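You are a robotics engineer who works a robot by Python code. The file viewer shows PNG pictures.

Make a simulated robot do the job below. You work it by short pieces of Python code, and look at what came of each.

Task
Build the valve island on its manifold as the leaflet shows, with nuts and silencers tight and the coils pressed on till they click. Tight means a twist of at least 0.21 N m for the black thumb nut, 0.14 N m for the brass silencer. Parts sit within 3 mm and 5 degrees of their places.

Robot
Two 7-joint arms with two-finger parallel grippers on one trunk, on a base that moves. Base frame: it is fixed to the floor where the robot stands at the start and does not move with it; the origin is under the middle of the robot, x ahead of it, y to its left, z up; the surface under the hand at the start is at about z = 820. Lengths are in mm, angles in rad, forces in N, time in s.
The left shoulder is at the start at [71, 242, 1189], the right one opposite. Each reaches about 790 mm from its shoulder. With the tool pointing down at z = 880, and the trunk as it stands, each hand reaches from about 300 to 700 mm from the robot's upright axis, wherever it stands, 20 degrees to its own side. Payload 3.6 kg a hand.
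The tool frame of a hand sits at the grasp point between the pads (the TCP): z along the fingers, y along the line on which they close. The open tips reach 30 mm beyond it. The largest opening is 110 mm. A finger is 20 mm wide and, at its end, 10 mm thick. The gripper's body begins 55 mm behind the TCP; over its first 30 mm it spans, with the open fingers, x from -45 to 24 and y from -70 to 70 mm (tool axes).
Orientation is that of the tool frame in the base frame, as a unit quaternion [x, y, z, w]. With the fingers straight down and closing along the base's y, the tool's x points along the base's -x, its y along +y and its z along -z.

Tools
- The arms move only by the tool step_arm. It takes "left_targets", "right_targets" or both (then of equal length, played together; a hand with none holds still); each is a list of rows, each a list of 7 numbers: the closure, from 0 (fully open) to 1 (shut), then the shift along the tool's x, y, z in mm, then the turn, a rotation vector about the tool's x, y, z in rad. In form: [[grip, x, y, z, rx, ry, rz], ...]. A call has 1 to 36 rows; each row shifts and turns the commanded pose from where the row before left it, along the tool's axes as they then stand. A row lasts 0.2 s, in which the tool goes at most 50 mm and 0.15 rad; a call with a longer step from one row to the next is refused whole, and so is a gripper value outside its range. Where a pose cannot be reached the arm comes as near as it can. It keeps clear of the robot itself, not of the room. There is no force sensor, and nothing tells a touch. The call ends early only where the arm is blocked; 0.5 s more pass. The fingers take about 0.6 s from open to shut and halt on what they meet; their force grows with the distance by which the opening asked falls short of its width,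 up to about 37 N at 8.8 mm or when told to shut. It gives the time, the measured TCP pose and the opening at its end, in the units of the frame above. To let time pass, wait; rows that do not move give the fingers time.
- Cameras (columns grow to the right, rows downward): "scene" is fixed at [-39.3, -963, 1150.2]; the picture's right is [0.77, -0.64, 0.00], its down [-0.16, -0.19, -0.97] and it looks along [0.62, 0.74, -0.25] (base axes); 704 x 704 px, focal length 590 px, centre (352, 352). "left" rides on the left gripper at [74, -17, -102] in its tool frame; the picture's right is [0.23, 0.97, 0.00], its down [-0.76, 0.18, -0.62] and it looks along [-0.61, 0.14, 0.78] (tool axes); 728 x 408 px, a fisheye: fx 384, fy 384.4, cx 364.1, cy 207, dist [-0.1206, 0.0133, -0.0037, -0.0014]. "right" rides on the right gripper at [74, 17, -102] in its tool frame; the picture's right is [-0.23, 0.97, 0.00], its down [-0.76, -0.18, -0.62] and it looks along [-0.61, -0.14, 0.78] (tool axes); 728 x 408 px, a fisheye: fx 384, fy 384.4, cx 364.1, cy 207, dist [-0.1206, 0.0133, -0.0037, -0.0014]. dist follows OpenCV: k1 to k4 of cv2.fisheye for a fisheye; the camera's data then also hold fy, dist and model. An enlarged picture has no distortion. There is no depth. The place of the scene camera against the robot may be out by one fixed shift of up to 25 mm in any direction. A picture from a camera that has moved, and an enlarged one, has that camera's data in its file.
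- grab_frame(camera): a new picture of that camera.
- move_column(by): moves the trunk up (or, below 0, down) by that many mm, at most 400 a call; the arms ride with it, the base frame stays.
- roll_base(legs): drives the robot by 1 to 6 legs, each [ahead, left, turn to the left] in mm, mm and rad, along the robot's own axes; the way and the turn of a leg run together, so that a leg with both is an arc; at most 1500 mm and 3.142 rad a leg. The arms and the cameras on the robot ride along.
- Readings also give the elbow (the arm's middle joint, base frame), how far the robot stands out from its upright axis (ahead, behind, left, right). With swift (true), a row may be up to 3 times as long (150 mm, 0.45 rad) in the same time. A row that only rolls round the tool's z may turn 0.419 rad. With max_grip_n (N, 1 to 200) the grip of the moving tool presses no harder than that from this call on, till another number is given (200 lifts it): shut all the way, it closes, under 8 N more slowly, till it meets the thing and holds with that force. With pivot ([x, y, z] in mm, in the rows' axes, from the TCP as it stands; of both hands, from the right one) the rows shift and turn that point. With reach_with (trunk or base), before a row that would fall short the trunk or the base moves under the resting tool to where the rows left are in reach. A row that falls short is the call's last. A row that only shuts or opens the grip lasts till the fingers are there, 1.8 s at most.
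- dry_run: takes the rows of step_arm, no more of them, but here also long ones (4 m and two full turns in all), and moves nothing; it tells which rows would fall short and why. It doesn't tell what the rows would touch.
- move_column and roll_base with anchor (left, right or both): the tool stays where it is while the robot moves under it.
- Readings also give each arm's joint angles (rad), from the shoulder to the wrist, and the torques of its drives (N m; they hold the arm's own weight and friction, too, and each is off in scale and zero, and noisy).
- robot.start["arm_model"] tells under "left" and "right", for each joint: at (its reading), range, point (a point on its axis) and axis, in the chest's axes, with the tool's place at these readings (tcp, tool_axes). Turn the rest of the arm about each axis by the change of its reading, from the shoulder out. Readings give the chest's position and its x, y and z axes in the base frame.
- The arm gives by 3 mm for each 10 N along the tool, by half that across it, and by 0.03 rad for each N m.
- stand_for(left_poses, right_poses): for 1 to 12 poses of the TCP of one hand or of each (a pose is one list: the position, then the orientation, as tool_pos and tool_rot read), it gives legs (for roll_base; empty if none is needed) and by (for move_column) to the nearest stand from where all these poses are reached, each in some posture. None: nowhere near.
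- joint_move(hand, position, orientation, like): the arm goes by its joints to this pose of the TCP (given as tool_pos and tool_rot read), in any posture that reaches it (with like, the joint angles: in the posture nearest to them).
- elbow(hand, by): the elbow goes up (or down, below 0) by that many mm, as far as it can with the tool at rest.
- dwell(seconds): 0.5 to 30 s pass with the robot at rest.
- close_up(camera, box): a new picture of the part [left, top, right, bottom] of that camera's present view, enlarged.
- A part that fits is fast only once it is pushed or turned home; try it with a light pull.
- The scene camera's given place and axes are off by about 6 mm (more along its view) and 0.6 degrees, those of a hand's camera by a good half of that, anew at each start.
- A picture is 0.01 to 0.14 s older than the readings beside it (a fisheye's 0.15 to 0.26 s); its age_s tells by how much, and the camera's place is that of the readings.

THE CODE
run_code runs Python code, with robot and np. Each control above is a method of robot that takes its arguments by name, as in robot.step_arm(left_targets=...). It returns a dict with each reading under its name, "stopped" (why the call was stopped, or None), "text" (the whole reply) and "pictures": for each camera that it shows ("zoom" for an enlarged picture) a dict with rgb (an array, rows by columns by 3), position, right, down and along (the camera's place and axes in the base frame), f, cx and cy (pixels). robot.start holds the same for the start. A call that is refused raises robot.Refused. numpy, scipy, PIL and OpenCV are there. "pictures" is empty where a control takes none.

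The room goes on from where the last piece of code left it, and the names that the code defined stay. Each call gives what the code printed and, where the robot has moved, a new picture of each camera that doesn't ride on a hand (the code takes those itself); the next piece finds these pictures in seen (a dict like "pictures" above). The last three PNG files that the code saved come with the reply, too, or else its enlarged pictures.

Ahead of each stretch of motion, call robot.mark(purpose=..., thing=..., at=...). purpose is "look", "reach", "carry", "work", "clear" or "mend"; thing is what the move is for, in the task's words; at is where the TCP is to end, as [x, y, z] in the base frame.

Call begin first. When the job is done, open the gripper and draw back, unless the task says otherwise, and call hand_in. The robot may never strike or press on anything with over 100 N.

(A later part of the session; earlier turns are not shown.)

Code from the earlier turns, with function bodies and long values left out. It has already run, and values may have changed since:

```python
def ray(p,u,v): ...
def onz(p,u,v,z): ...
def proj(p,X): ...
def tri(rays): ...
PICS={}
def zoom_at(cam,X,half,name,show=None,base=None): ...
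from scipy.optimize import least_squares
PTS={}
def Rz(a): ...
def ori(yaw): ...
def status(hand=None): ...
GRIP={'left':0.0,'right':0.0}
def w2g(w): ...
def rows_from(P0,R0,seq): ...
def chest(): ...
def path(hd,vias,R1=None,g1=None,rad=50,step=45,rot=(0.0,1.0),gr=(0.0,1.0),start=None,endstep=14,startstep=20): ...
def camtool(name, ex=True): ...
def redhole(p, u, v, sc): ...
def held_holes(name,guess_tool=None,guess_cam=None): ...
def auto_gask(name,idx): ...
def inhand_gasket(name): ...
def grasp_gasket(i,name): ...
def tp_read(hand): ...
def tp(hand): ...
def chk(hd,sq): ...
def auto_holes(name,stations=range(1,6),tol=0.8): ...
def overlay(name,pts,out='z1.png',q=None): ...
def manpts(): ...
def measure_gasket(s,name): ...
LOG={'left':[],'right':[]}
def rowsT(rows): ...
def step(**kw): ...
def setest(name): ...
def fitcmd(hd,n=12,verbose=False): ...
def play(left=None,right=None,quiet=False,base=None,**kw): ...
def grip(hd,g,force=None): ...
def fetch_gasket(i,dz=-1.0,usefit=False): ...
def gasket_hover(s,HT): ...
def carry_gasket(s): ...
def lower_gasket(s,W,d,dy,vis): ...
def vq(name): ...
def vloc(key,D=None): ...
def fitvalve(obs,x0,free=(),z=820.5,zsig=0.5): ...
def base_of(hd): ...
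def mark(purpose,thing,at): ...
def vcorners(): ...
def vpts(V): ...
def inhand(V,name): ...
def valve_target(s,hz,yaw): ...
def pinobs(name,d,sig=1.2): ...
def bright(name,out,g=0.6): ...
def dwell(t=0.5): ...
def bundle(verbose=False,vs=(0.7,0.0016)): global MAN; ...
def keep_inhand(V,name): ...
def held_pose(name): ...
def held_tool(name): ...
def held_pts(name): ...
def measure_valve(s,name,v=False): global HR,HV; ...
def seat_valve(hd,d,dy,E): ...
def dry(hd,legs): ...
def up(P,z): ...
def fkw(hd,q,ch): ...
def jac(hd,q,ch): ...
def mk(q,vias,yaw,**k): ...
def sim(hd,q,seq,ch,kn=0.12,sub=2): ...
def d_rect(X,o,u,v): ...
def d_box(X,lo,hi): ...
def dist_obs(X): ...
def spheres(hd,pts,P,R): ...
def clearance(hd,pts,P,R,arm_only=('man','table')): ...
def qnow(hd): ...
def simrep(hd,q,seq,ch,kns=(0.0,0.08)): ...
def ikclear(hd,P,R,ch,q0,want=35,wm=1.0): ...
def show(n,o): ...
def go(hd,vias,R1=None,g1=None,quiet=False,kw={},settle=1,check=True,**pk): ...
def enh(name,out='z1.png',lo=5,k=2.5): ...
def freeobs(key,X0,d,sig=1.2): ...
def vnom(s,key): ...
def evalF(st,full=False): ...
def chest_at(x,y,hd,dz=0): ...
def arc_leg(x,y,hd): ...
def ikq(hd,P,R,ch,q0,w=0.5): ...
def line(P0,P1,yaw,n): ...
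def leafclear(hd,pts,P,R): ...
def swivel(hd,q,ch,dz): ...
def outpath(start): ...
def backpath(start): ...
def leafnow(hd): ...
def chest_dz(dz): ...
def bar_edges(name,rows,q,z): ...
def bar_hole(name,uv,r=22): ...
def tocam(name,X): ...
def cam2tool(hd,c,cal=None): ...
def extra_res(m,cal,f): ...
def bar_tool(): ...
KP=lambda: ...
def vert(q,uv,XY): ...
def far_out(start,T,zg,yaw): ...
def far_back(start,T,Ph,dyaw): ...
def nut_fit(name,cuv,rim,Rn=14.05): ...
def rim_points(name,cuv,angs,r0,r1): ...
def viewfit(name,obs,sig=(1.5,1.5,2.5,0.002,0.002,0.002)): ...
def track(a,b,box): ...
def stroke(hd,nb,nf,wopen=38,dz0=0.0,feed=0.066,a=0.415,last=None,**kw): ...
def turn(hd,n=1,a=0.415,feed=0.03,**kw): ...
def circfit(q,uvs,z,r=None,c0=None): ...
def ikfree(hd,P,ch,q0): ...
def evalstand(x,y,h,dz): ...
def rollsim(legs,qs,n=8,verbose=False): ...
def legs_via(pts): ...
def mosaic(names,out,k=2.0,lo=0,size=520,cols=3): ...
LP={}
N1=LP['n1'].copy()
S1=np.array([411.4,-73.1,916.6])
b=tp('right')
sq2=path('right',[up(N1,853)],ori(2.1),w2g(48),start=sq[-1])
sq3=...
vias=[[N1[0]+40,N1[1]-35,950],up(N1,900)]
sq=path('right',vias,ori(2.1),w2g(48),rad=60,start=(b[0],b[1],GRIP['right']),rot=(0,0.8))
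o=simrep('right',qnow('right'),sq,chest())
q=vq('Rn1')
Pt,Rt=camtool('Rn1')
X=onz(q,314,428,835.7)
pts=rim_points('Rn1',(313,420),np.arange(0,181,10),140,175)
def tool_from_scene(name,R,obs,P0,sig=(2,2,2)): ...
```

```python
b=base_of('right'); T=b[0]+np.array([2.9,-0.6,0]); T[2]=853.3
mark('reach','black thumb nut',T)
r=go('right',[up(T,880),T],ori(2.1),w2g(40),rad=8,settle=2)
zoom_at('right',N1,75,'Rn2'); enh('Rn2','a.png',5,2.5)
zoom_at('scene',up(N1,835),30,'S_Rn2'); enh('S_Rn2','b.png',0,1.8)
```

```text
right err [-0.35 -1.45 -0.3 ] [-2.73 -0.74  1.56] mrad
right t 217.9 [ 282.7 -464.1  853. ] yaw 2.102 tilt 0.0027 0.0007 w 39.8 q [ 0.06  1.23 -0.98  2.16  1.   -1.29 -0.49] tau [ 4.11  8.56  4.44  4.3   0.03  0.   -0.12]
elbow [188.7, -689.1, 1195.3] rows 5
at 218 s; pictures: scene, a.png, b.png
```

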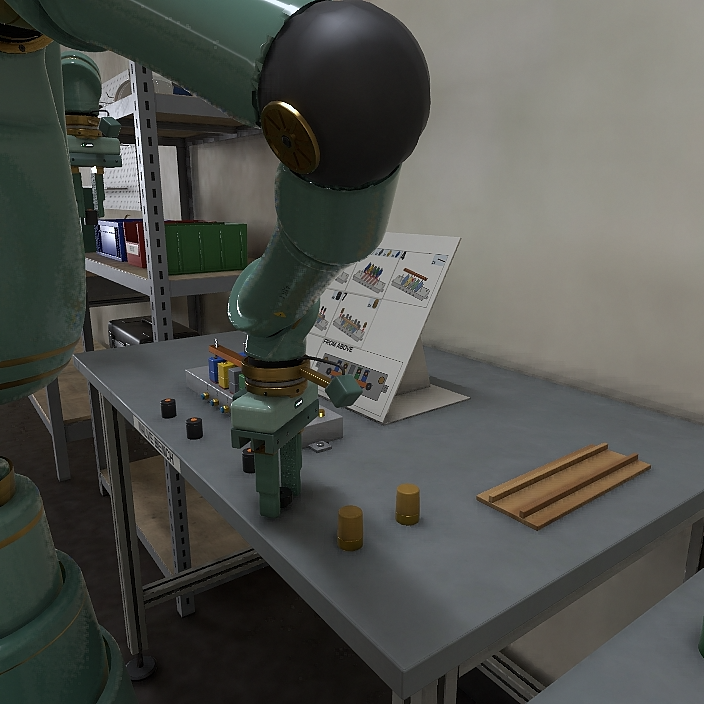

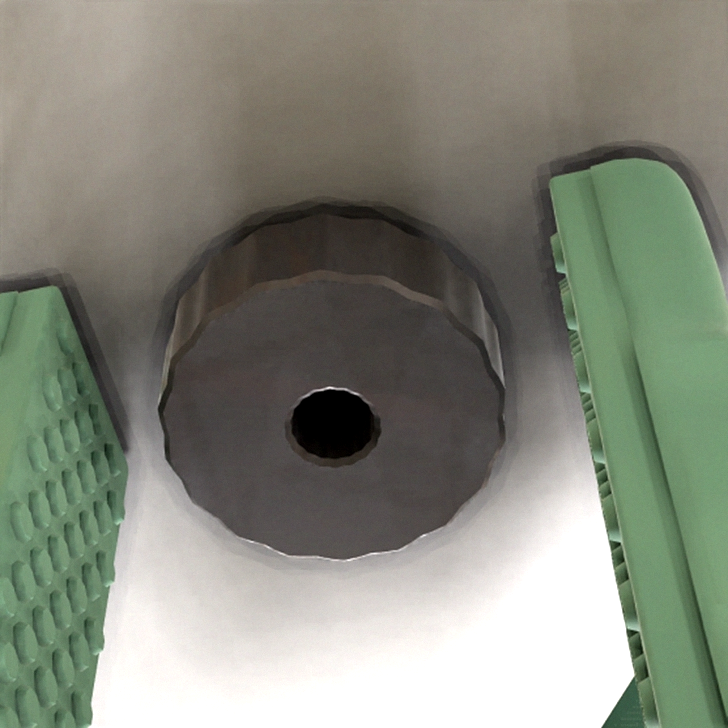

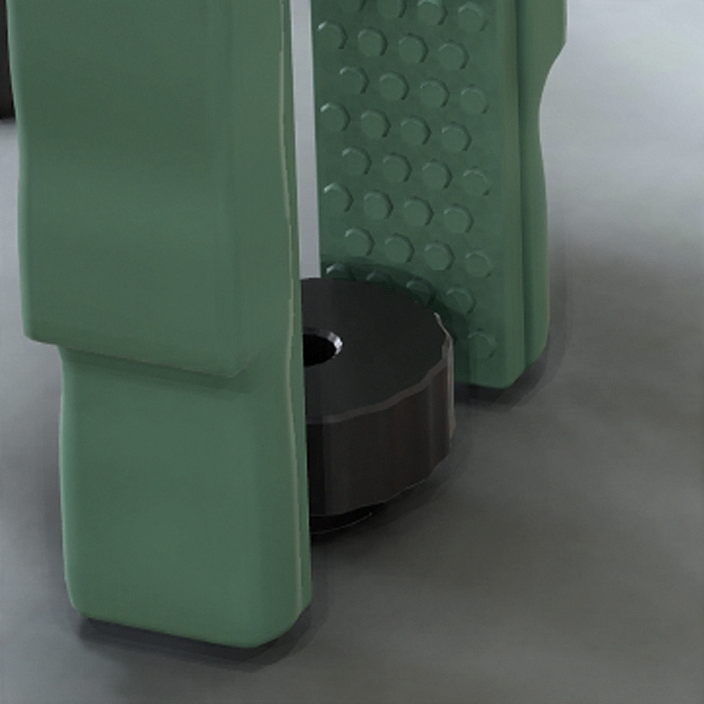

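```python
q=vq('Rn2'); Pt,Rt=camtool('Rn2')
pts=rim_points('Rn2',(333,415),np.arange(0,181,10),130,185)
for z in (834,835,836): 
    c,e=circfit(q,pts,z); print(z,c,'in tool',Rt.inv().apply(np.r_[c[:2],z]-Pt))
X=onz(q,333,427,835.7); print(X,Pt,'in tool',Rt.inv().apply(X-Pt))
print(tri([ray(vq('Rn1'),314,428),ray(q,333,427)]))
qs=vq('S_Rn2')
for sx in (1,-1):
    for sy in (1,-1): print(sx,sy,proj(qs,Pt+Rt.apply([9*sx,19.9*sy,30])),proj(qs,Pt+Rt.apply([9*sx,19.9*sy,5])))
print(proj(qs,N1),proj(qs,X))
```

```text
834 [ 282.3  -461.13   13.93] in tool [-1.29 -0.33 17.6 ]
835 [ 282.49 -461.77   13.82] in tool [-0.63 -0.16 16.61]
836 [ 282.68 -462.42   13.7 ] in tool [ 0.02  0.   15.61]
[ 282.46 -461.85  835.7 ] [ 282.68 -462.36  851.61] in tool [-0.58 -0.1  15.91]
(array([ 283.94, -464.13,  839.74]), [np.float64(0.7719138791938097), np.float64(0.7719138791938471)])
1 1 [[300.18 605.67]] [[291.13 351.65]]
1 -1 [[490.32 400.49]] [[483.62 158.67]]
-1 1 [[120.6  570.71]] [[109.82 318.76]]
-1 -1 [[318.89 369.28]] [[310.61 129.36]]
[[299.97 347.6 ]] [[299.78 343.54]]
at 218 s; pictures: none, as the robot has not moved
```

```python
grip('right',1.0,force=20); LOG['right'][-1]['free']=False
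b=base_of('right'); P=b[0]
vias=[[P[0]+8,P[1],925],[385,-340,1000],[S1[0]-3,S1[1]-30,995],up(S1,964)]
sq=path('right',vias,ori(2.7),1.0,start=(b[0],b[1],1.0),rad=[40,80,30],rot=(0.1,0.85))
o=simrep('right',qnow('right'),sq,chest())
print([np.round(s[0]).tolist() for s in sq])
mark('carry','black thumb nut',up(S1,964))
r=go('right',vias,ori(2.7),1.0,rad=[40,80,30],rot=(0.1,0.85),settle=2)
zoom_at('right',S1+np.array([0,0,5]),130,'Rs1'); enh('Rs1','a.png',5,1.6)
zoom_at('scene',up(S1,922),24,'S_Rs1'); enh('S_Rs1','b.png',0,1.8)
```

```text
right t 219.0 [ 282.6 -463.9  853.2] yaw 2.102 tilt 0.0027 0.0007 w 26.8 q [ 0.06  1.23 -0.98  2.16  1.   -1.29 -0.49] tau [ 3.9   9.05  4.51  3.8   0.    0.02 -0.14]
  sim 0.00: clear 129 man13 at 0/26 err 0.0 margin 0.15 q end [ 0.88  0.06 -1.14  1.45  1.55 -2.2  -0.54] elbow [ 337.06 -350.81 1120.01]
  sim 0.08: clear 129 man13 at 0/26 err 0.0 margin 0.15 q end [ 0.95  0.08 -1.24  1.45  1.59 -2.1  -0.54] elbow [ 351.34 -355.71 1135.84]
[[286.0, -463.0, 879.0], [295.0, -456.0, 919.0], [317.0, -429.0, 946.0], [341.0, -398.0, 965.0], [363.0, -364.0, 982.0], [380.0, -325.0, 993.0], [390.0, -282.0, 998.0], [395.0, -239.0, 998.0], [399.0, -195.0, 997.0], [404.0, -151.0, 996.0], [408.0, -109.0, 991.0], [410.0, -84.0, 975.0], [411.0, -73.0, 964.0]]
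right err [ 1.1  0.9 -1.4] [ 0.64 -6.29  0.13] mrad
right t 222.3 [412.5 -72.2 962.6] yaw 2.700 tilt 0.0054 -0.0033 w 26.8 q [ 0.91  0.06 -1.17  1.45  1.56 -2.17 -0.55] tau [13.47 -3.07  5.81  5.02 -0.08  0.07 -0.09]
elbow [343.1, -351.6, 1124.1] rows 15
at 222 s; pictures: scene, a.png, b.png
```

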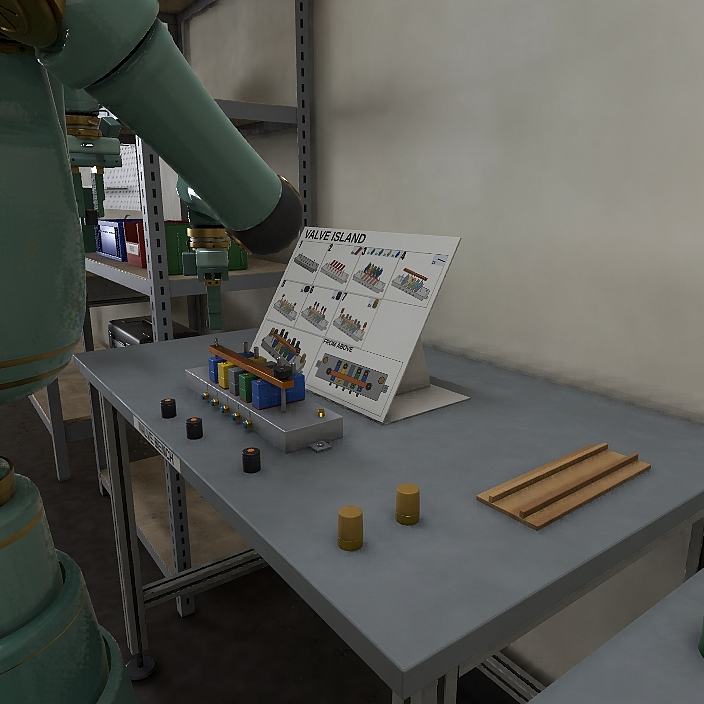

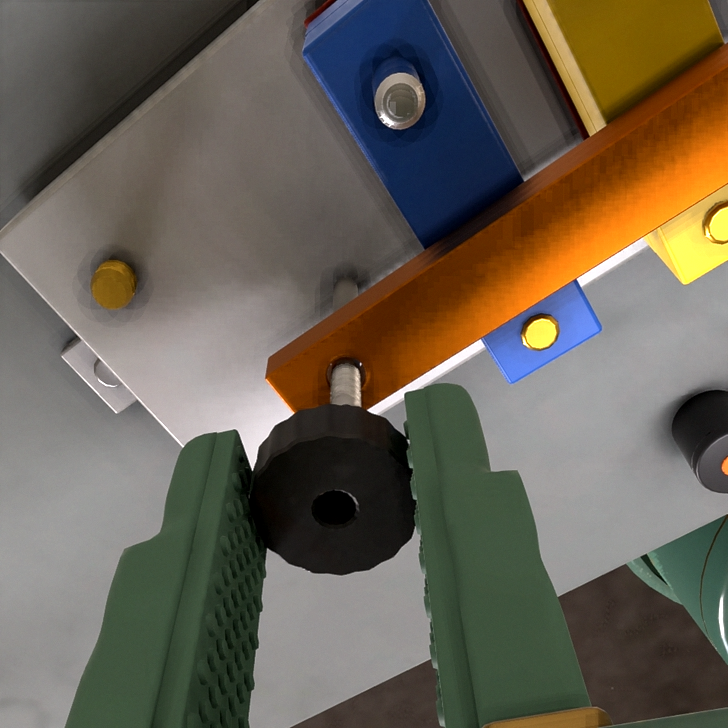

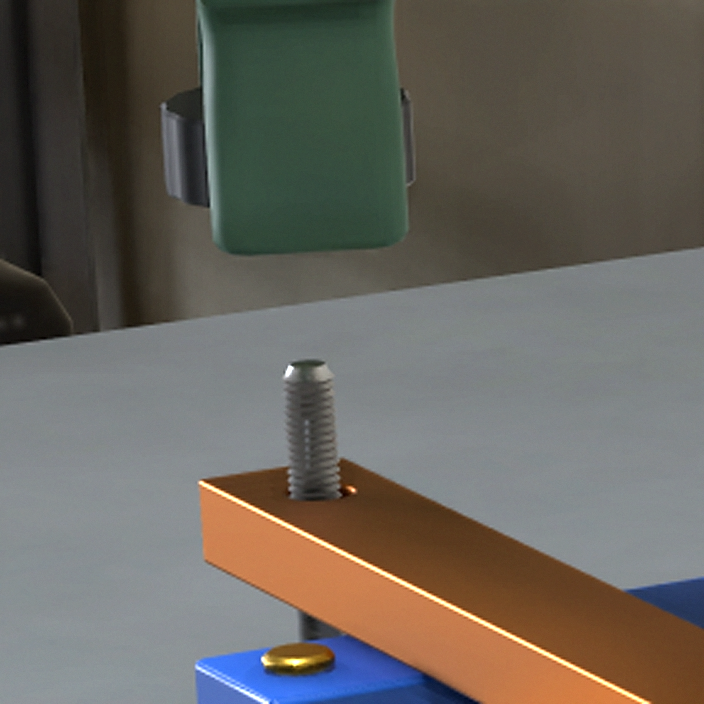

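```python
q=vq('Rs1'); Pt,Rt=camtool('Rs1')
zoom_at('right',S1+np.array([0,0,3]),55,'Rs1z'); enh('Rs1z','a.png',5,1.8)
for k in [('f','stem',1,0),('f','btn',1,0),('f','nip',1,0),('f','stem',2,0)]:
    if k in PTS: print(k,PTS[k],proj(q,PTS[k]))
print([k for k in PTS if k[0]=='f'])
print(proj(q,[up(S1,901.4),up(S1,908),up(S1,852.8)]), Pt, base_of('right')[0])
```

```text
('f', 'stem', 1, 0) [ 445.72 -111.93  910.23] [[404.16 105.7 ]]
('f', 'btn', 1, 0) [ 391.33 -106.98  892.66] [[537.1  335.64]]
('f', 'nip', 1, 0) [446.77 -34.54 862.39] [[124.48 292.04]]
('f', 'stem', 2, 0) [ 442.9  -149.41  910.09] [[627.6  -61.08]]
[('f', 'g', 1, 1), ('f', 'g', 1, -1), ('f', 'g', 2, 1), ('f', 'g', 2, -1), ('f', 'g', 3, 1), ('f', 'g', 3, -1), ('f', 'g', 4, 1), ('f', 'g', 4, -1), ('f', 'g', 5, 1), ('f', 'g', 5, -1), ('f', 'b1', 'stem', 0), ('f', 'b1', 'btn', 0), ('f', 'b1', 'c', 1), ('f', 'b1', 'c', 2), ('f', 'b1', 'c', 3), ('f', 'b1', 'c', 4), ('f', 'stem', 2, 0), ('f', 'btn', 2, 0), ('f', 'nip', -1, 0), ('f', 'nip', 1, 0), ('f', 'stem', 4, 0), ('f', 'btn', 4, 0), ('f', 'stem', 1, 0), ('f', 'btn', 1, 0), ('f', 'stem', 5, 0)]
[[347.65 379.61]
 [347.75 394.63]
 [347.06 291.39]] [412.92 -71.91 963.22] [411.85 -72.92 963.49]
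at 222 s; pictures: a.png
```

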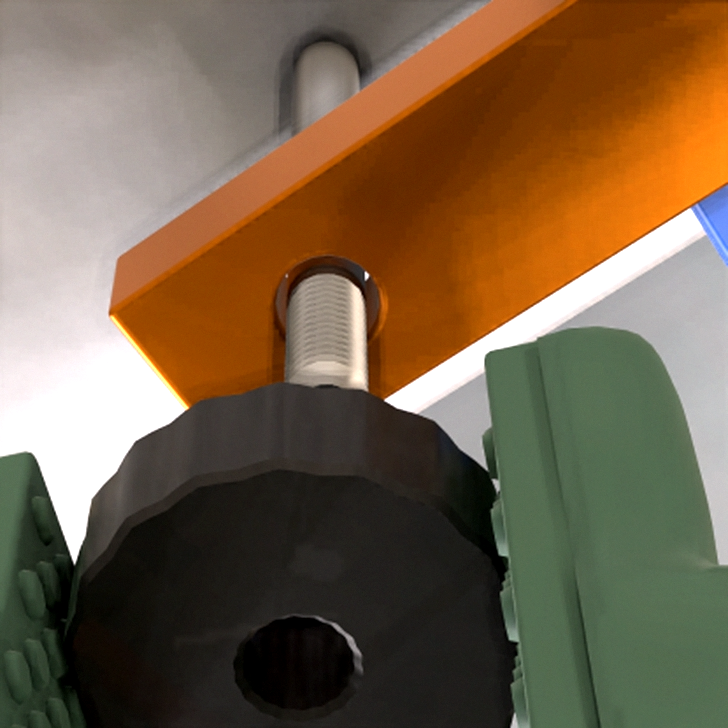

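```python
def lat(q,uvA,uvB,Xref):
    # horizontal offset (along normal of the vertical viewing plane) of B's ray from A's ray, at Xref's range
    o,a=ray(q,*uvA); _,b_=ray(q,*uvB); D=np.linalg.norm((np.array(Xref)-o)[:2])
    a2=a[:2]/np.linalg.norm(a[:2]); b2=b_[:2]/np.linalg.norm(b_[:2]); n=np.array([a2[1],-a2[0]])
    return n,float((b2-a2)@n*D)
n1,d1=lat(vq('Rs1z'),(327,360),(298.5,662),S1); n1b,d1b=lat(vq('Rs1z'),(326,72),(298.5,662),S1)
n2,d2=lat(vq('S_Rs1'),(310,410),(288,145),S1)
print(n1,d1,d1b,n2,d2)
off=np.linalg.solve(np.array([n1,n2]),[(d1+d1b)/2,d2]); print('nut - stud',off)
x,e=viewfit('Rs1',[(PTS[('f','stem',1,0)],(400,101)),(PTS[('f','btn',1,0)],(540.5,331.5)),(up(S1,852.8),(345.5,290))]); print(x,e)
q=vq('Rs1'); Pt,Rt=camtool('Rs1'); print(Pt, Pt+Rt.apply([-0.5,0,16]), onz(q,335,509,Pt[2]-16.2)); print('nip',onz(q,113.5,286,862.4))
```

```text
[0.62 0.78] 1.7419816082831756 1.7242884548926343 [ 0.9  -0.44] -0.682064548505681
nut - stud [0.24 2.02]
[-1.11  0.18 -1.51  0.    0.   -0.  ] 2.960250369218784
[411.92 -71.53 961.74] [411.54 -71.28 945.74] [411.34 -70.67 945.54]
nip [448.62 -33.94 862.4 ]
at 222 s; pictures: none, as the robot has not moved
```

```python
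b=base_of('right'); T=b[0]+np.array([-0.15,-2.05,-12.0])
mark('carry','black thumb nut',T)
r=play(right=[(T,b[1],1.0)]*3,base={'right':b})
zoom_at('right',S1+np.array([0,0,3]),70,'Rs2z'); enh('Rs2z','a.png',5,1.8)
zoom_at('scene',up(S1,922),24,'S_Rs2'); enh('S_Rs2','b.png',0,1.8)
print(track('S_Rs1','S_Rs2',(150,60,425,265)))
```

```text
right err [ 0.8   0.27 -0.59] [ 1.38 -5.18 -1.74] mrad
right t 223.0 [412.5 -74.7 950.9] yaw 2.698 tilt 0.0054 -0.0033 w 26.8 q [ 0.89  0.07 -1.18  1.44  1.51 -2.13 -0.58] tau [13.49 -3.25  6.    4.96  0.04 -0.06 -0.09]
(array([ 17.19, 110.93]), np.float32(0.69128865))
at 223 s; pictures: scene, a.png, b.png
```

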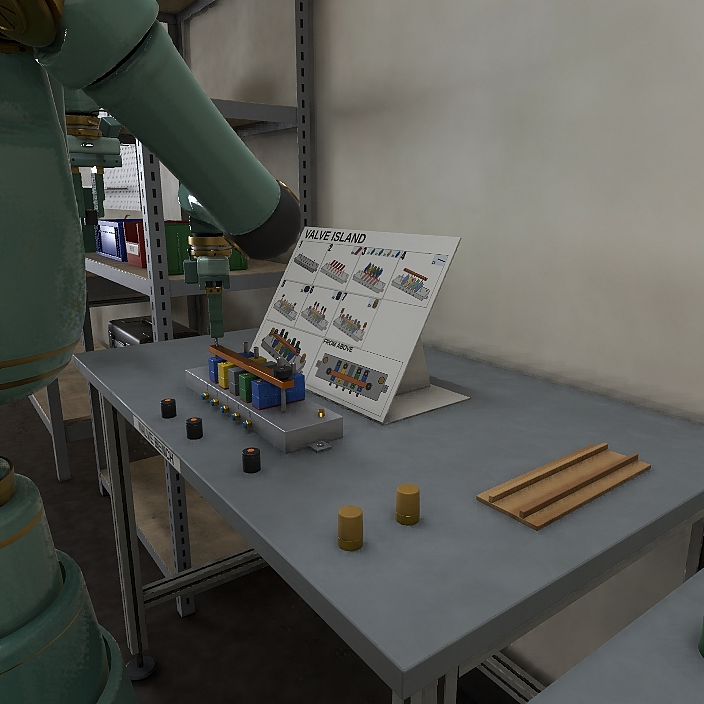

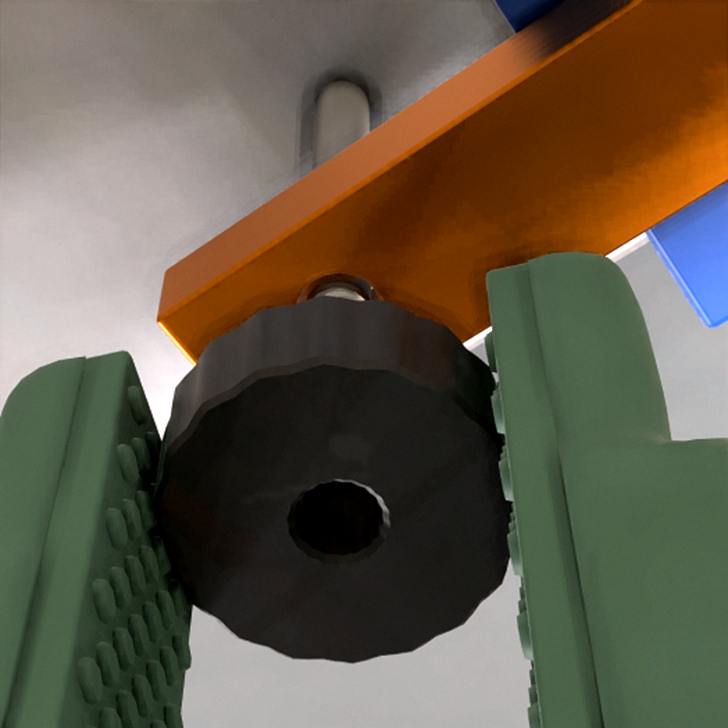

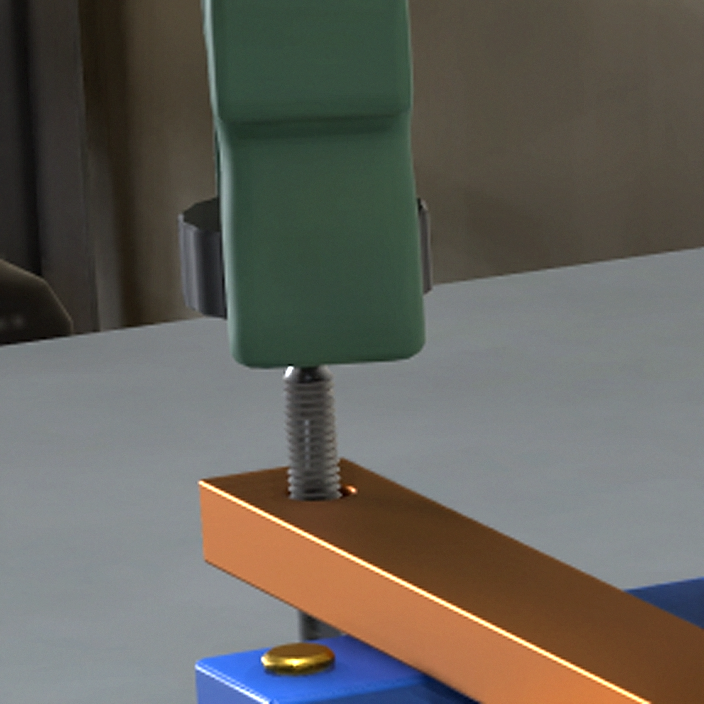

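```python
b=base_of('right'); T=b[0]+np.array([-0.2,0.4,-6.0])
mark('carry','black thumb nut',T)
r=play(right=[((T+b[0])/2,b[1],1.0),(T,b[1],1.0)],base={'right':b}); LOG['right'][-1]['free']=False
zoom_at('scene',up(S1,922),24,'S_Rs3'); enh('S_Rs3','b.png',0,1.8)
print(track('S_Rs2','S_Rs3',(170,190,440,330)))
```

```text
right err [ 0.21  0.14 -0.7 ] [-0.49 -3.92 -1.28] mrad
right t 223.8 [412.  -74.4 944.7] yaw 2.698 tilt 0.0059 -0.0013 w 26.8 q [ 0.87  0.06 -1.18  1.42  1.49 -2.11 -0.6 ] tau [14.33 -3.87  6.33  4.62  0.06 -0.06 -0.18]
(array([-4.66, 56.41]), np.float32(0.88237214))
at 224 s; pictures: scene, b.png
```

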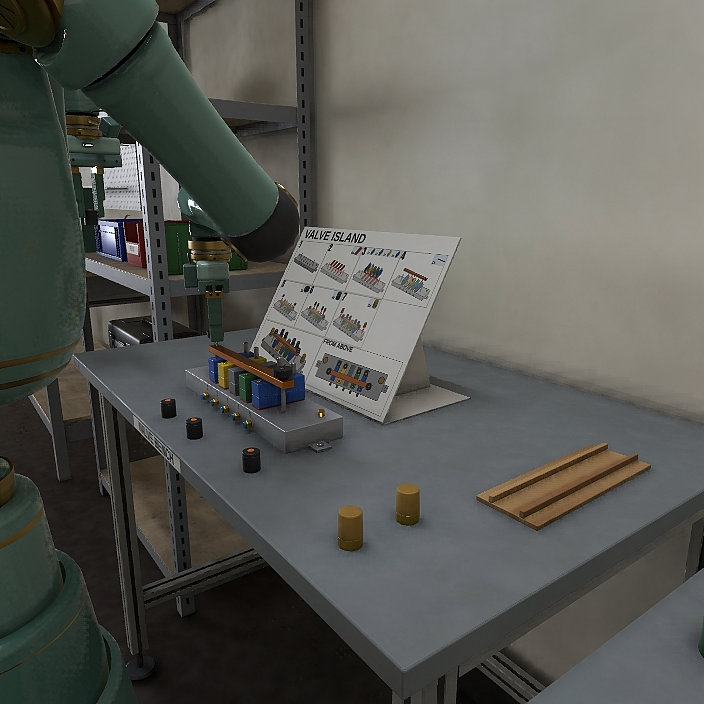

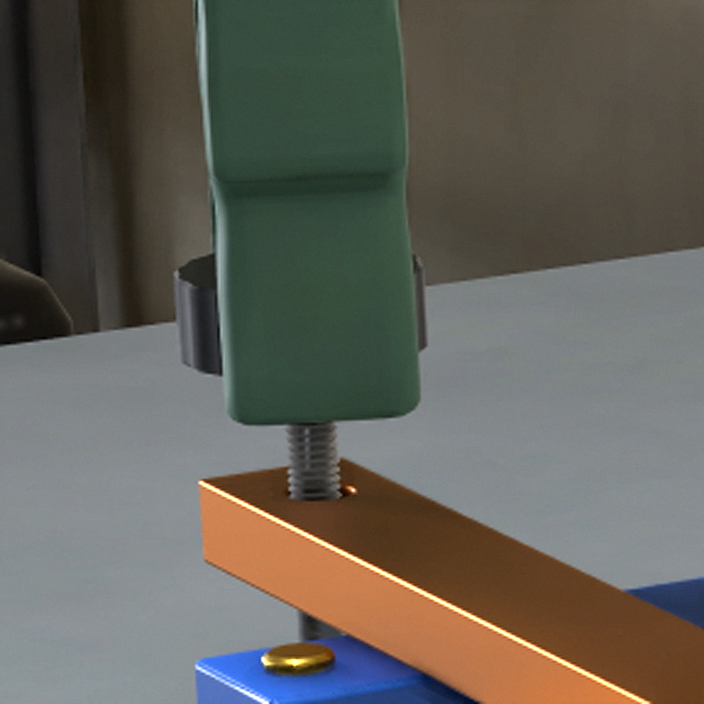

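```python
mark('work','black thumb nut',(411.8,-74,937))
rows=[[1,0,0,1.3,0,0,-0.415]]*5+[[1,0,0,1.2,0,0,0]]+[[1,0,0,0.066,0,0,0.415]]*13
print(robot.dry_run(right_targets=rows)['text'][:600])
```

```text
every row is in reach
at 224 s; pictures: scene
```

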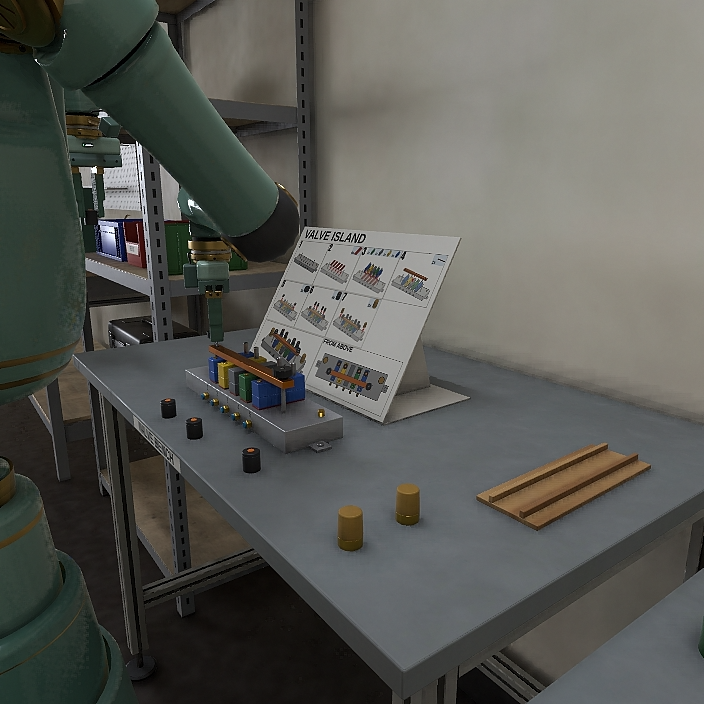

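```python
P,R=tp('right'); P=P+np.array([0,0,-8])
angs=list(np.arange(1,16)*0.415/3)+list(2.075-np.arange(1,40)*0.415/3)
seq=[(P,Rz(a)*R,1.0) for a in angs]
o=simrep('right',qnow('right'),seq[:15],chest()); o=simrep('right',qnow('right'),seq,chest())
```

```text
sim 0.00: clear 104 fin19 at 9/30 err 0.0 margin 0.30 q end [ 0.91  0.08 -1.25  1.4   1.5  -2.01 -2.7 ] elbow [ 343.56 -356.68 1125.  ]
  sim 0.08: clear 104 fin19 at 9/30 err 0.0 margin 0.31 q end [ 0.97  0.1  -1.33  1.4   1.54 -1.94 -2.7 ] elbow [ 353.51 -358.75 1136.91]
  sim 0.00: clear 104 fin19 at 9/108 err 0.0 margin 0.30 q end [ 0.71 -0.03 -0.95  1.4   1.34 -2.26  2.65] elbow [ 297.43 -337.04 1085.82]
  sim 0.08: clear 104 fin19 at 49/108 err 0.0 margin 0.30 q end [ 1.02  0.11 -1.39  1.4   1.57 -1.89  2.7 ] elbow [ 361.09 -358.86 1147.39]
at 224 s; pictures: none, as the robot has not moved
```

```python
r=step(right_targets=rows); LOG['right'][-1]['free']=False
print(r['stopped'],r['right_elbow']); status('right')
zoom_at('scene',np.array([411.4,-73.1,905]),24,'S_Rs4'); enh('S_Rs4','b.png',0,2.0)
```

```text
None [281.7, -326.8, 1077.7]
right t 228.1 [411.6 -72.7 936.9] yaw -0.630 tilt 0.0025 0.0013 w 26.2 q [ 0.65 -0.07 -0.87  1.4   1.28 -2.31  2.63] tau [13.05 -2.52  4.62  5.57 -0.85 -0.5  -0.17]
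at 228 s; pictures: scene, b.png
```

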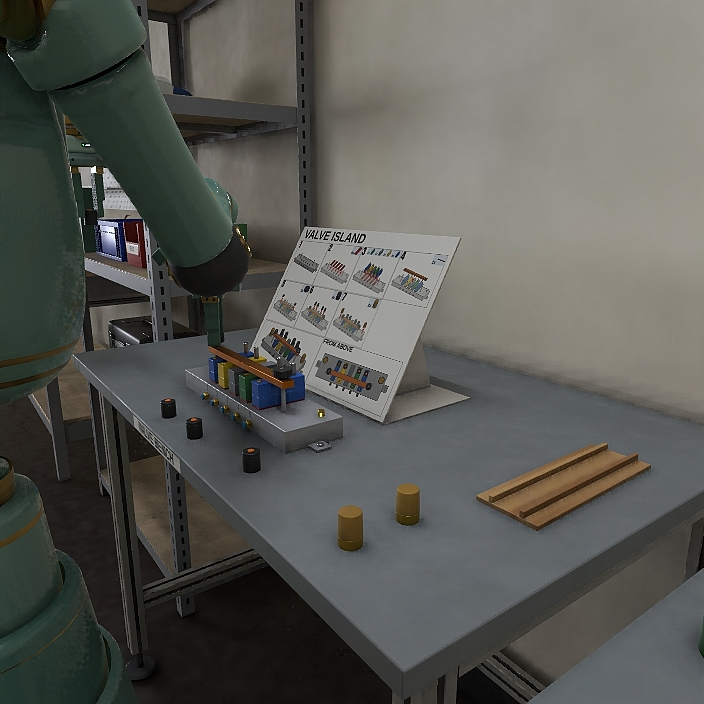

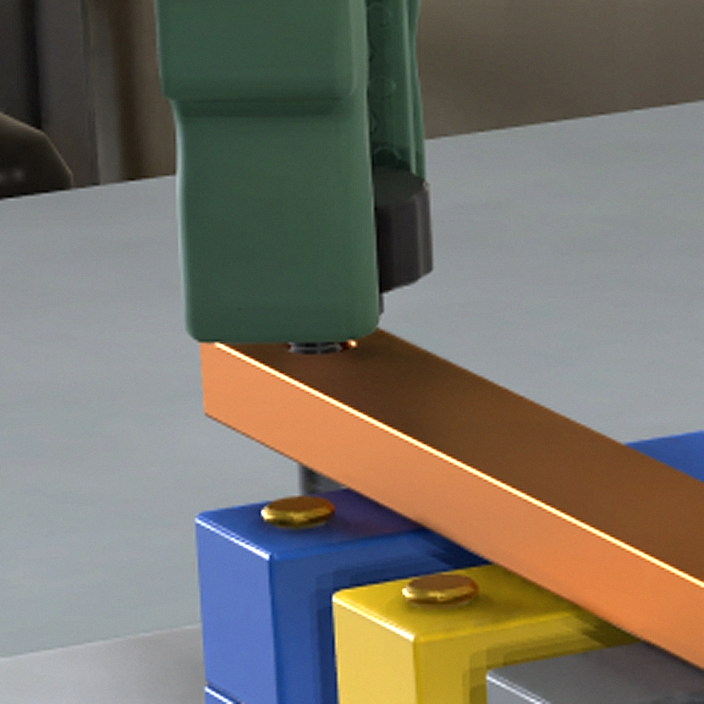

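```python
mark('work','black thumb nut',(411.6,-73.3,936.5))
r=stroke('right',13,13,dz0=-0.8); print(r['right_elbow'])
zoom_at('scene',np.array([411.4,-73.1,905]),24,'S_Rs5'); enh('S_Rs5','b.png',0,2.0)
print(track('S_Rs4','S_Rs5',(385,165,445,300)),track('S_Rs4','S_Rs5',(165,60,380,330)))
```

```text
None
right t 235.4 [412.1 -73.1 936.4] yaw -0.628 tilt -0.0019 0.0006 w 26.8 q [ 0.66 -0.07 -0.87  1.4   1.28 -2.31  2.63] tau [12.3  -3.26  4.38  4.86 -0.39 -0.58 -0.08]
[283.5, -328.4, 1078.3]
(array([3.69, 6.58]), np.float32(0.9634223)) (array([6.36, 1.2 ]), np.float32(0.97638464))
at 235 s; pictures: scene, b.png
```

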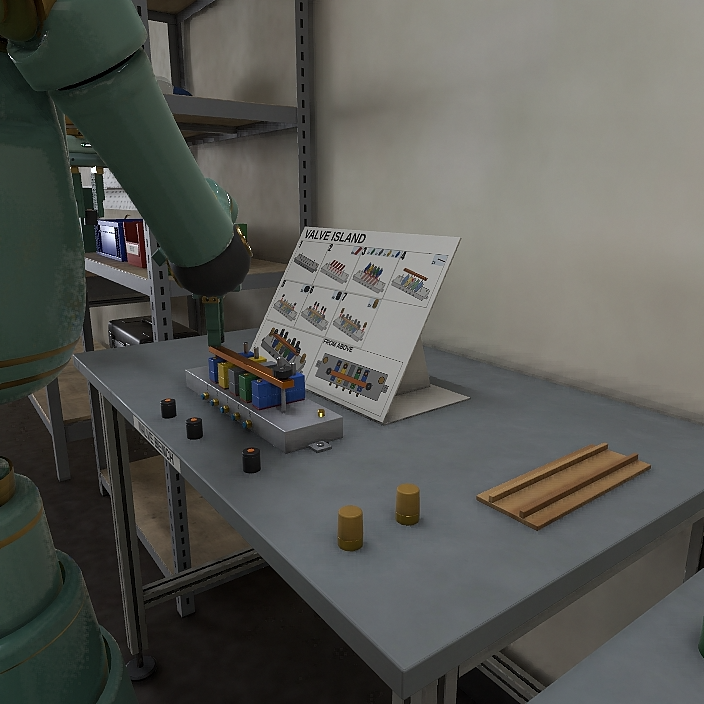

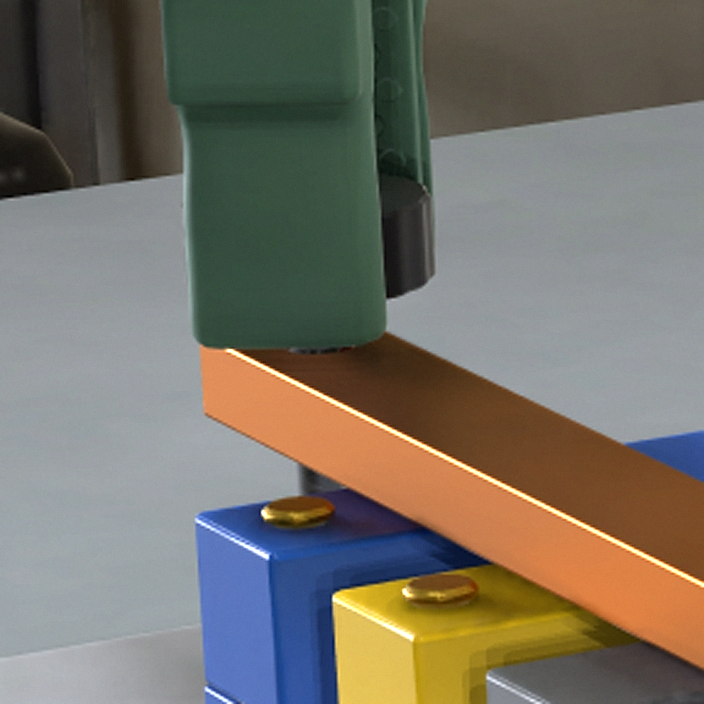

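```python
mark('work','black thumb nut',(411.6,-73.3,935))
r=stroke('right',13,13)
zoom_at('scene',np.array([411.4,-73.1,905]),24,'S_Rs6')
print(track('S_Rs5','S_Rs6',(388,170,448,305)))
if abs(r['right_joint torques'][6]+0.1)<0.15:
    r=stroke('right',13,12)
    zoom_at('scene',np.array([411.4,-73.1,905]),24,'S_Rs7'); enh('S_Rs7','b.png',0,2.0)
    print(track('S_far6','S_Rs7',(500,440,700,640)))
```

```text
None
right t 242.3 [411.9 -74.  936.1] yaw -0.620 tilt 0.0012 0.0038 w 27.0 q [ 0.67 -0.06 -0.89  1.4   1.29 -2.3   2.62] tau [12.77 -3.23  4.37  5.56 -0.42 -0.58 -0.1 ]
(array([1.32, 6.91]), np.float32(0.96321094))
None
right t 249.2 [412.  -74.6 934.5] yaw -0.206 tilt -0.0040 0.0004 w 26.1 q [ 0.7  -0.03 -0.94  1.39  1.32 -2.26  2.22] tau [12.92 -1.92  5.26  4.61 -0.79 -0.76 -0.09]
(array([-266.56, -132.16]), np.float32(0.84488136))
at 249 s; pictures: scene, b.png
```

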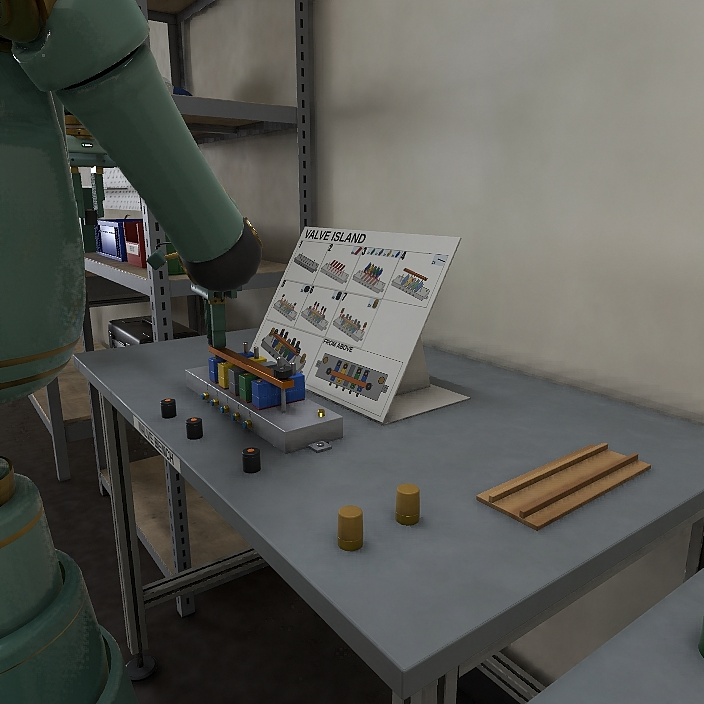

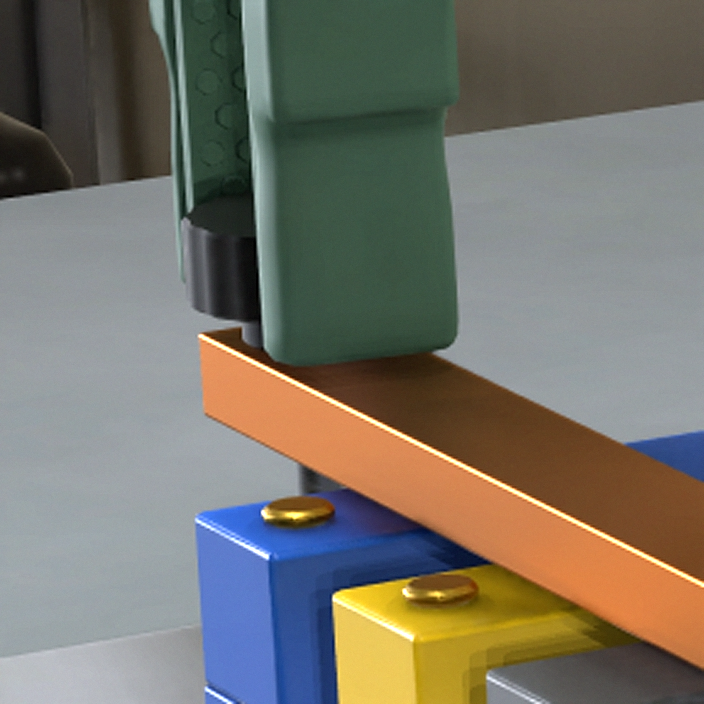

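```python
mark('work','black thumb nut',(411.6,-73.3,934))
zoom_at('scene',np.array([397.1,-296.8,906]),24,'S_n2a')
r=stroke('right',12,7,feed=0.05)
def barstate():
    zoom_at('scene',np.array([397.1,-296.8,906]),24,'S_n2b'); zoom_at('scene',np.array([411.4,-73.1,905]),24,'S_Rs8')
    print('  near',track('S_n2a','S_n2b',(280,400,490,530))[0],'far',track('S_far6','S_Rs8',(190,375,260,440))[0])
barstate()
t7=r['right_joint torques'][6]
for i in range(3):
    if abs(t7+0.1)>0.15: break
    t7=turn('right',2); barstate()
enh('S_Rs8','b.png',0,2.0)
```

```text
None
right t 255.3 [412.3 -72.  932.1] yaw 1.875 tilt -0.0088 0.0015 w 26.1 q [ 0.82  0.04 -1.12  1.39  1.42 -2.1   0.17] tau [14.88  0.43  6.01  2.68 -1.1  -1.24 -0.15]
  near [-0.11  0.16] far [237.25 124.01]
t 256.1 yaw 1.036 q7 1.0 tau7 -0.11 w 26.1 None
  near [-0.08  0.12] far [314.1  161.93]
t 256.9 yaw 0.212 q7 1.806 tau7 -0.1 w 26.1 None
  near [-0.01  0.  ] far [303.73 157.17]
t 257.8 yaw -0.626 q7 2.611 tau7 -0.08 w 26.1 None
  near [ 0.19 -0.28] far [307.98 159.95]
at 258 s; pictures: scene, b.png
```

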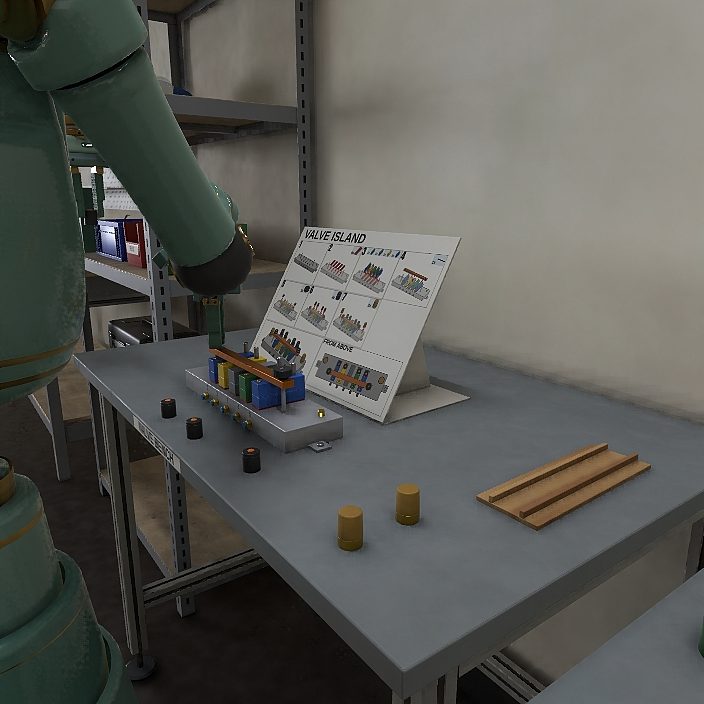

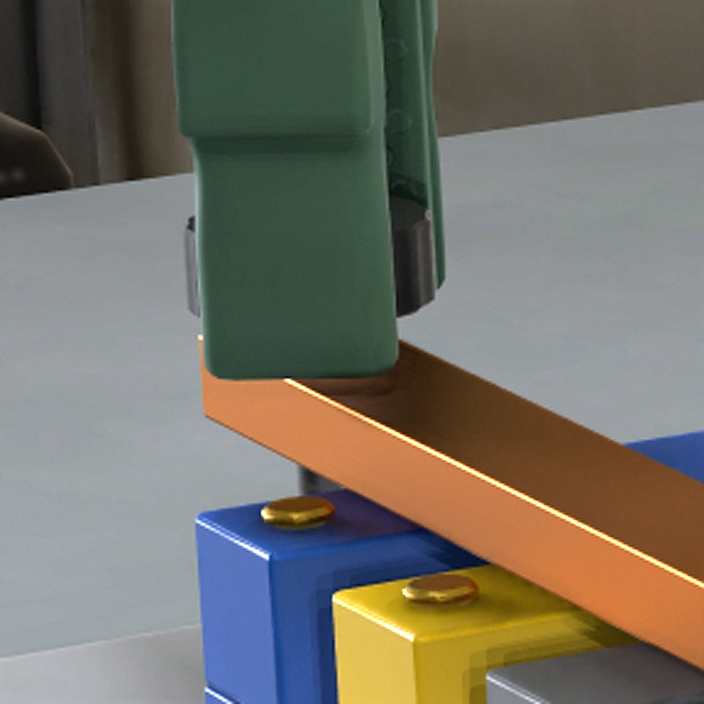

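```python
def barstate():
    zoom_at('scene',np.array([397.1,-296.8,906]),24,'S_n2b'); zoom_at('scene',np.array([411.4,-73.1,905]),24,'S_Rs8')
    A=np.asarray(PICS['S_Rs8']['rgb']).astype(float); pr=(A[395:450,215:225,0]-A[395:450,215:225,2]).mean(1)
    e=np.interp(0,-(pr-(pr[:8].mean()+pr[-8:].mean())/2),np.arange(395,450)) if True else 0
    print('  near',track('S_n2a','S_n2b',(280,400,490,530))[0],'far edge',round(float(e),1),'valve1',track('S_far6','S_Rs8',(185,490,340,580))[0])
barstate()
r=stroke('right',13,2,feed=0.03); barstate()
t7=r['right_joint torques'][6]
for i in range(5):
    if abs(t7+0.1)>0.15: break
    t7=turn('right',2); barstate()
enh('S_Rs8','b.png',0,2.0); status('right')
```

```text
near [ 0.19 -0.29] far edge 422.9 valve1 [141.74  80.24]
None
right t 262.6 [410.5 -74.  932.1] yaw -2.327 tilt 0.0008 -0.0018 w 27.2 q [ 0.9   0.07 -1.25  1.39  1.49 -2.01 -1.89] tau [15.85 -1.8   7.64  3.79 -1.06 -0.19 -0.06]
  near [ 0.21 -0.26] far edge 424.3 valve1 [-0.03  0.66]
t 263.5 yaw 3.116 q7 -1.058 tau7 0.04 w 27.0 None
  near [ 0.36 -0.43] far edge 425.8 valve1 [-0.77  1.19]
t 264.7 yaw 2.283 q7 -0.23 tau7 0.07 w 26.2 None
  near [-0.03 -0.62] far edge 426.8 valve1 [-0.48  2.11]
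right t 264.7 [413.7 -75.8 932.2] yaw 2.283 tilt -0.0018 0.0008 w 26.2 q [ 0.85  0.06 -1.16  1.39  1.45 -2.08 -0.23] tau [14.33 -4.89  6.01  5.7   0.19  0.36  0.07]
at 265 s; pictures: scene, b.png
```

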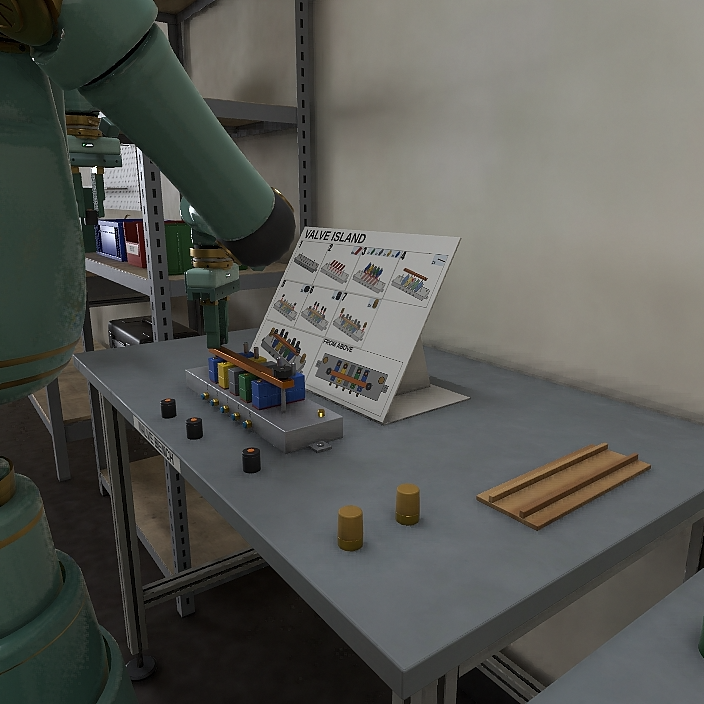

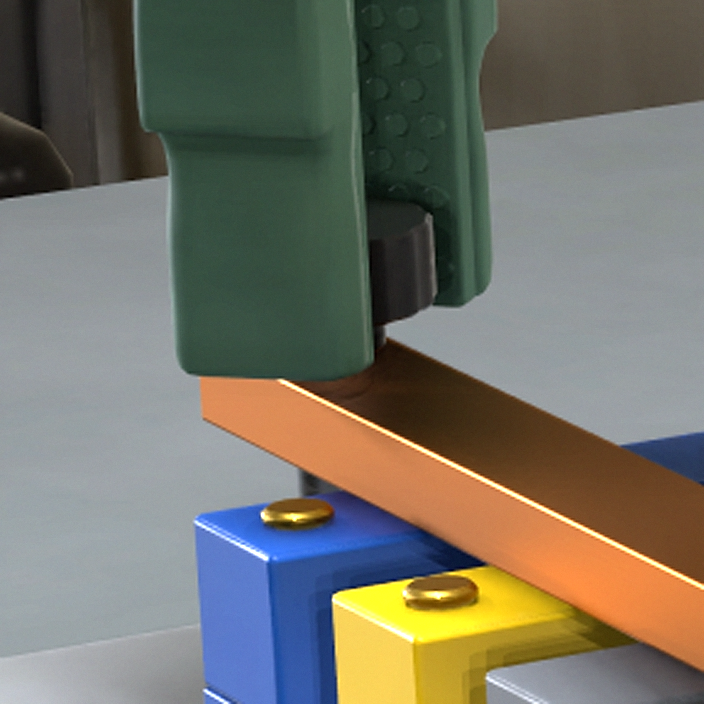

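```python
for i in range(5):
    t7=turn('right',1,feed=0.0); barstate()
    if t7+0.11>0.33: break
enh('S_Rs8','b.png',0,2.0); status('right')
```

```text
t 265.3 yaw 1.877 q7 0.175 tau7 0.12 w 26.2 None
  near [ 0.07 -0.76] far edge 427.6 valve1 [-1.05  2.29]
t 265.9 yaw 1.469 q7 0.586 tau7 0.2 w 26.2 None
  near [ 0.3  -1.02] far edge 428.6 valve1 [-1.68  2.36]
t 266.8 yaw 1.049 q7 1.0 tau7 0.16 w 26.3 None
  near [ 0.62 -0.94] far edge 429.4 valve1 [-1.78  2.77]
t 267.6 yaw 0.618 q7 1.422 tau7 0.02 w 26.9 None
  near [ 0.75 -1.02] far edge 429.7 valve1 [-1.87  2.77]
t 268.3 yaw 0.210 q7 1.815 tau7 0.12 w 27.4 None
  near [ 0.88 -1.14] far edge 430.0 valve1 [-2.02  2.81]
right t 268.3 [412.4 -73.1 932.5] yaw 0.210 tilt 0.0038 0.0024 w 27.4 q [ 0.74 -0.01 -1.    1.39  1.36 -2.21  1.81] tau [13.61 -2.62  5.47  4.79 -0.71 -0.49  0.12]
at 268 s; pictures: scene, b.png
```

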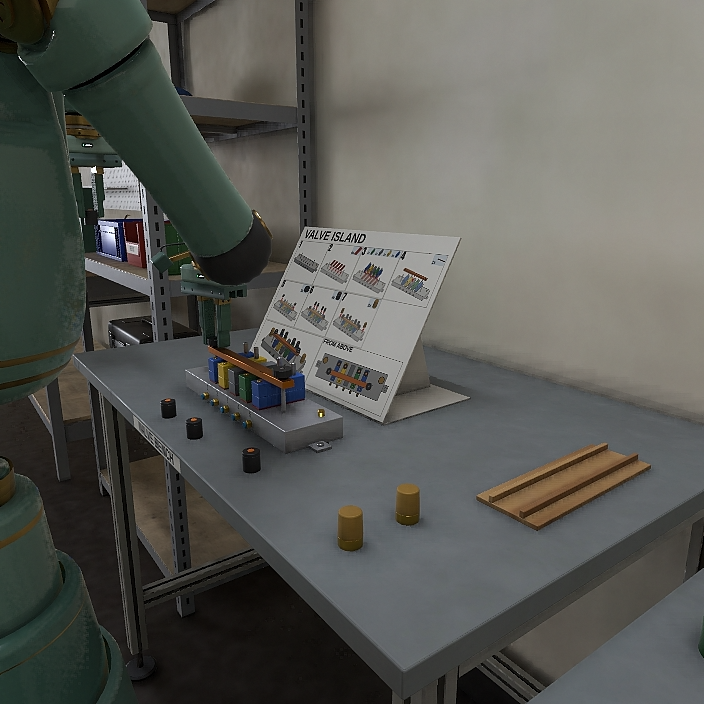

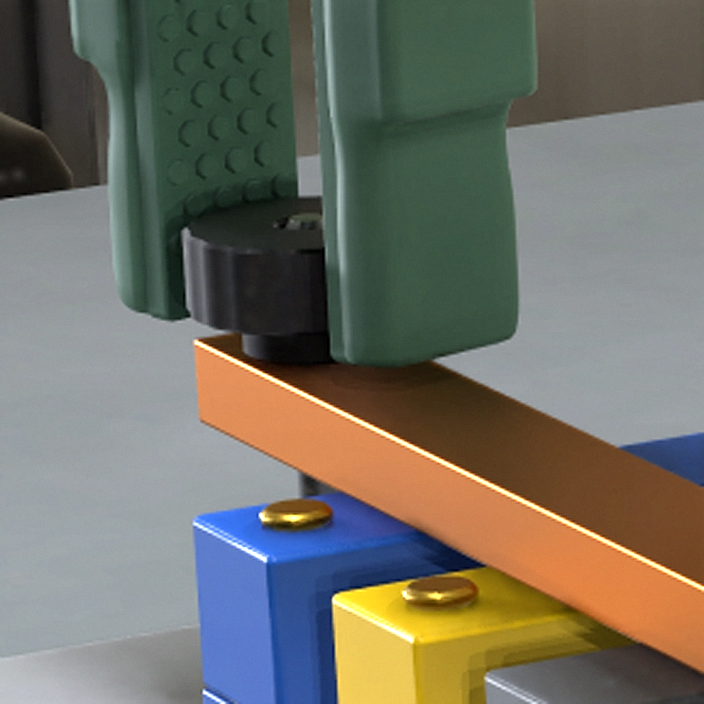

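```python
grip('right',1.0,force=36); LOG['right'][-1]['free']=False
for i in range(2):
    t7=turn('right',1,a=0.4,feed=0.0); barstate()
    if t7+0.11>0.36: break
enh('S_Rs8','b.png',0,2.0); status('right')
```

```text
right t 268.6 [412.4 -73.2 932.5] yaw 0.206 tilt -0.0004 0.0040 w 26.7 q [ 0.74 -0.01 -1.    1.39  1.36 -2.21  1.82] tau [13.56 -2.    5.04  4.75 -0.77 -0.46  0.12]
t 269.3 yaw -0.190 q7 2.206 tau7 0.06 w 26.7 None
  near [ 1.13 -1.33] far edge 430.4 valve1 [-2.41  3.01]
t 269.9 yaw -0.580 q7 2.581 tau7 0.37 w 26.0 None
  near [ 0.66 -1.51] far edge 431.2 valve1 [141.26  81.91]
right t 269.9 [413.9 -74.1 933. ] yaw -0.580 tilt -0.0058 0.0017 w 26.0 q [ 0.68 -0.04 -0.92  1.39  1.29 -2.27  2.58] tau [11.71 -3.76  4.29  5.65  0.02  0.16  0.37]
at 270 s; pictures: scene, b.png
```

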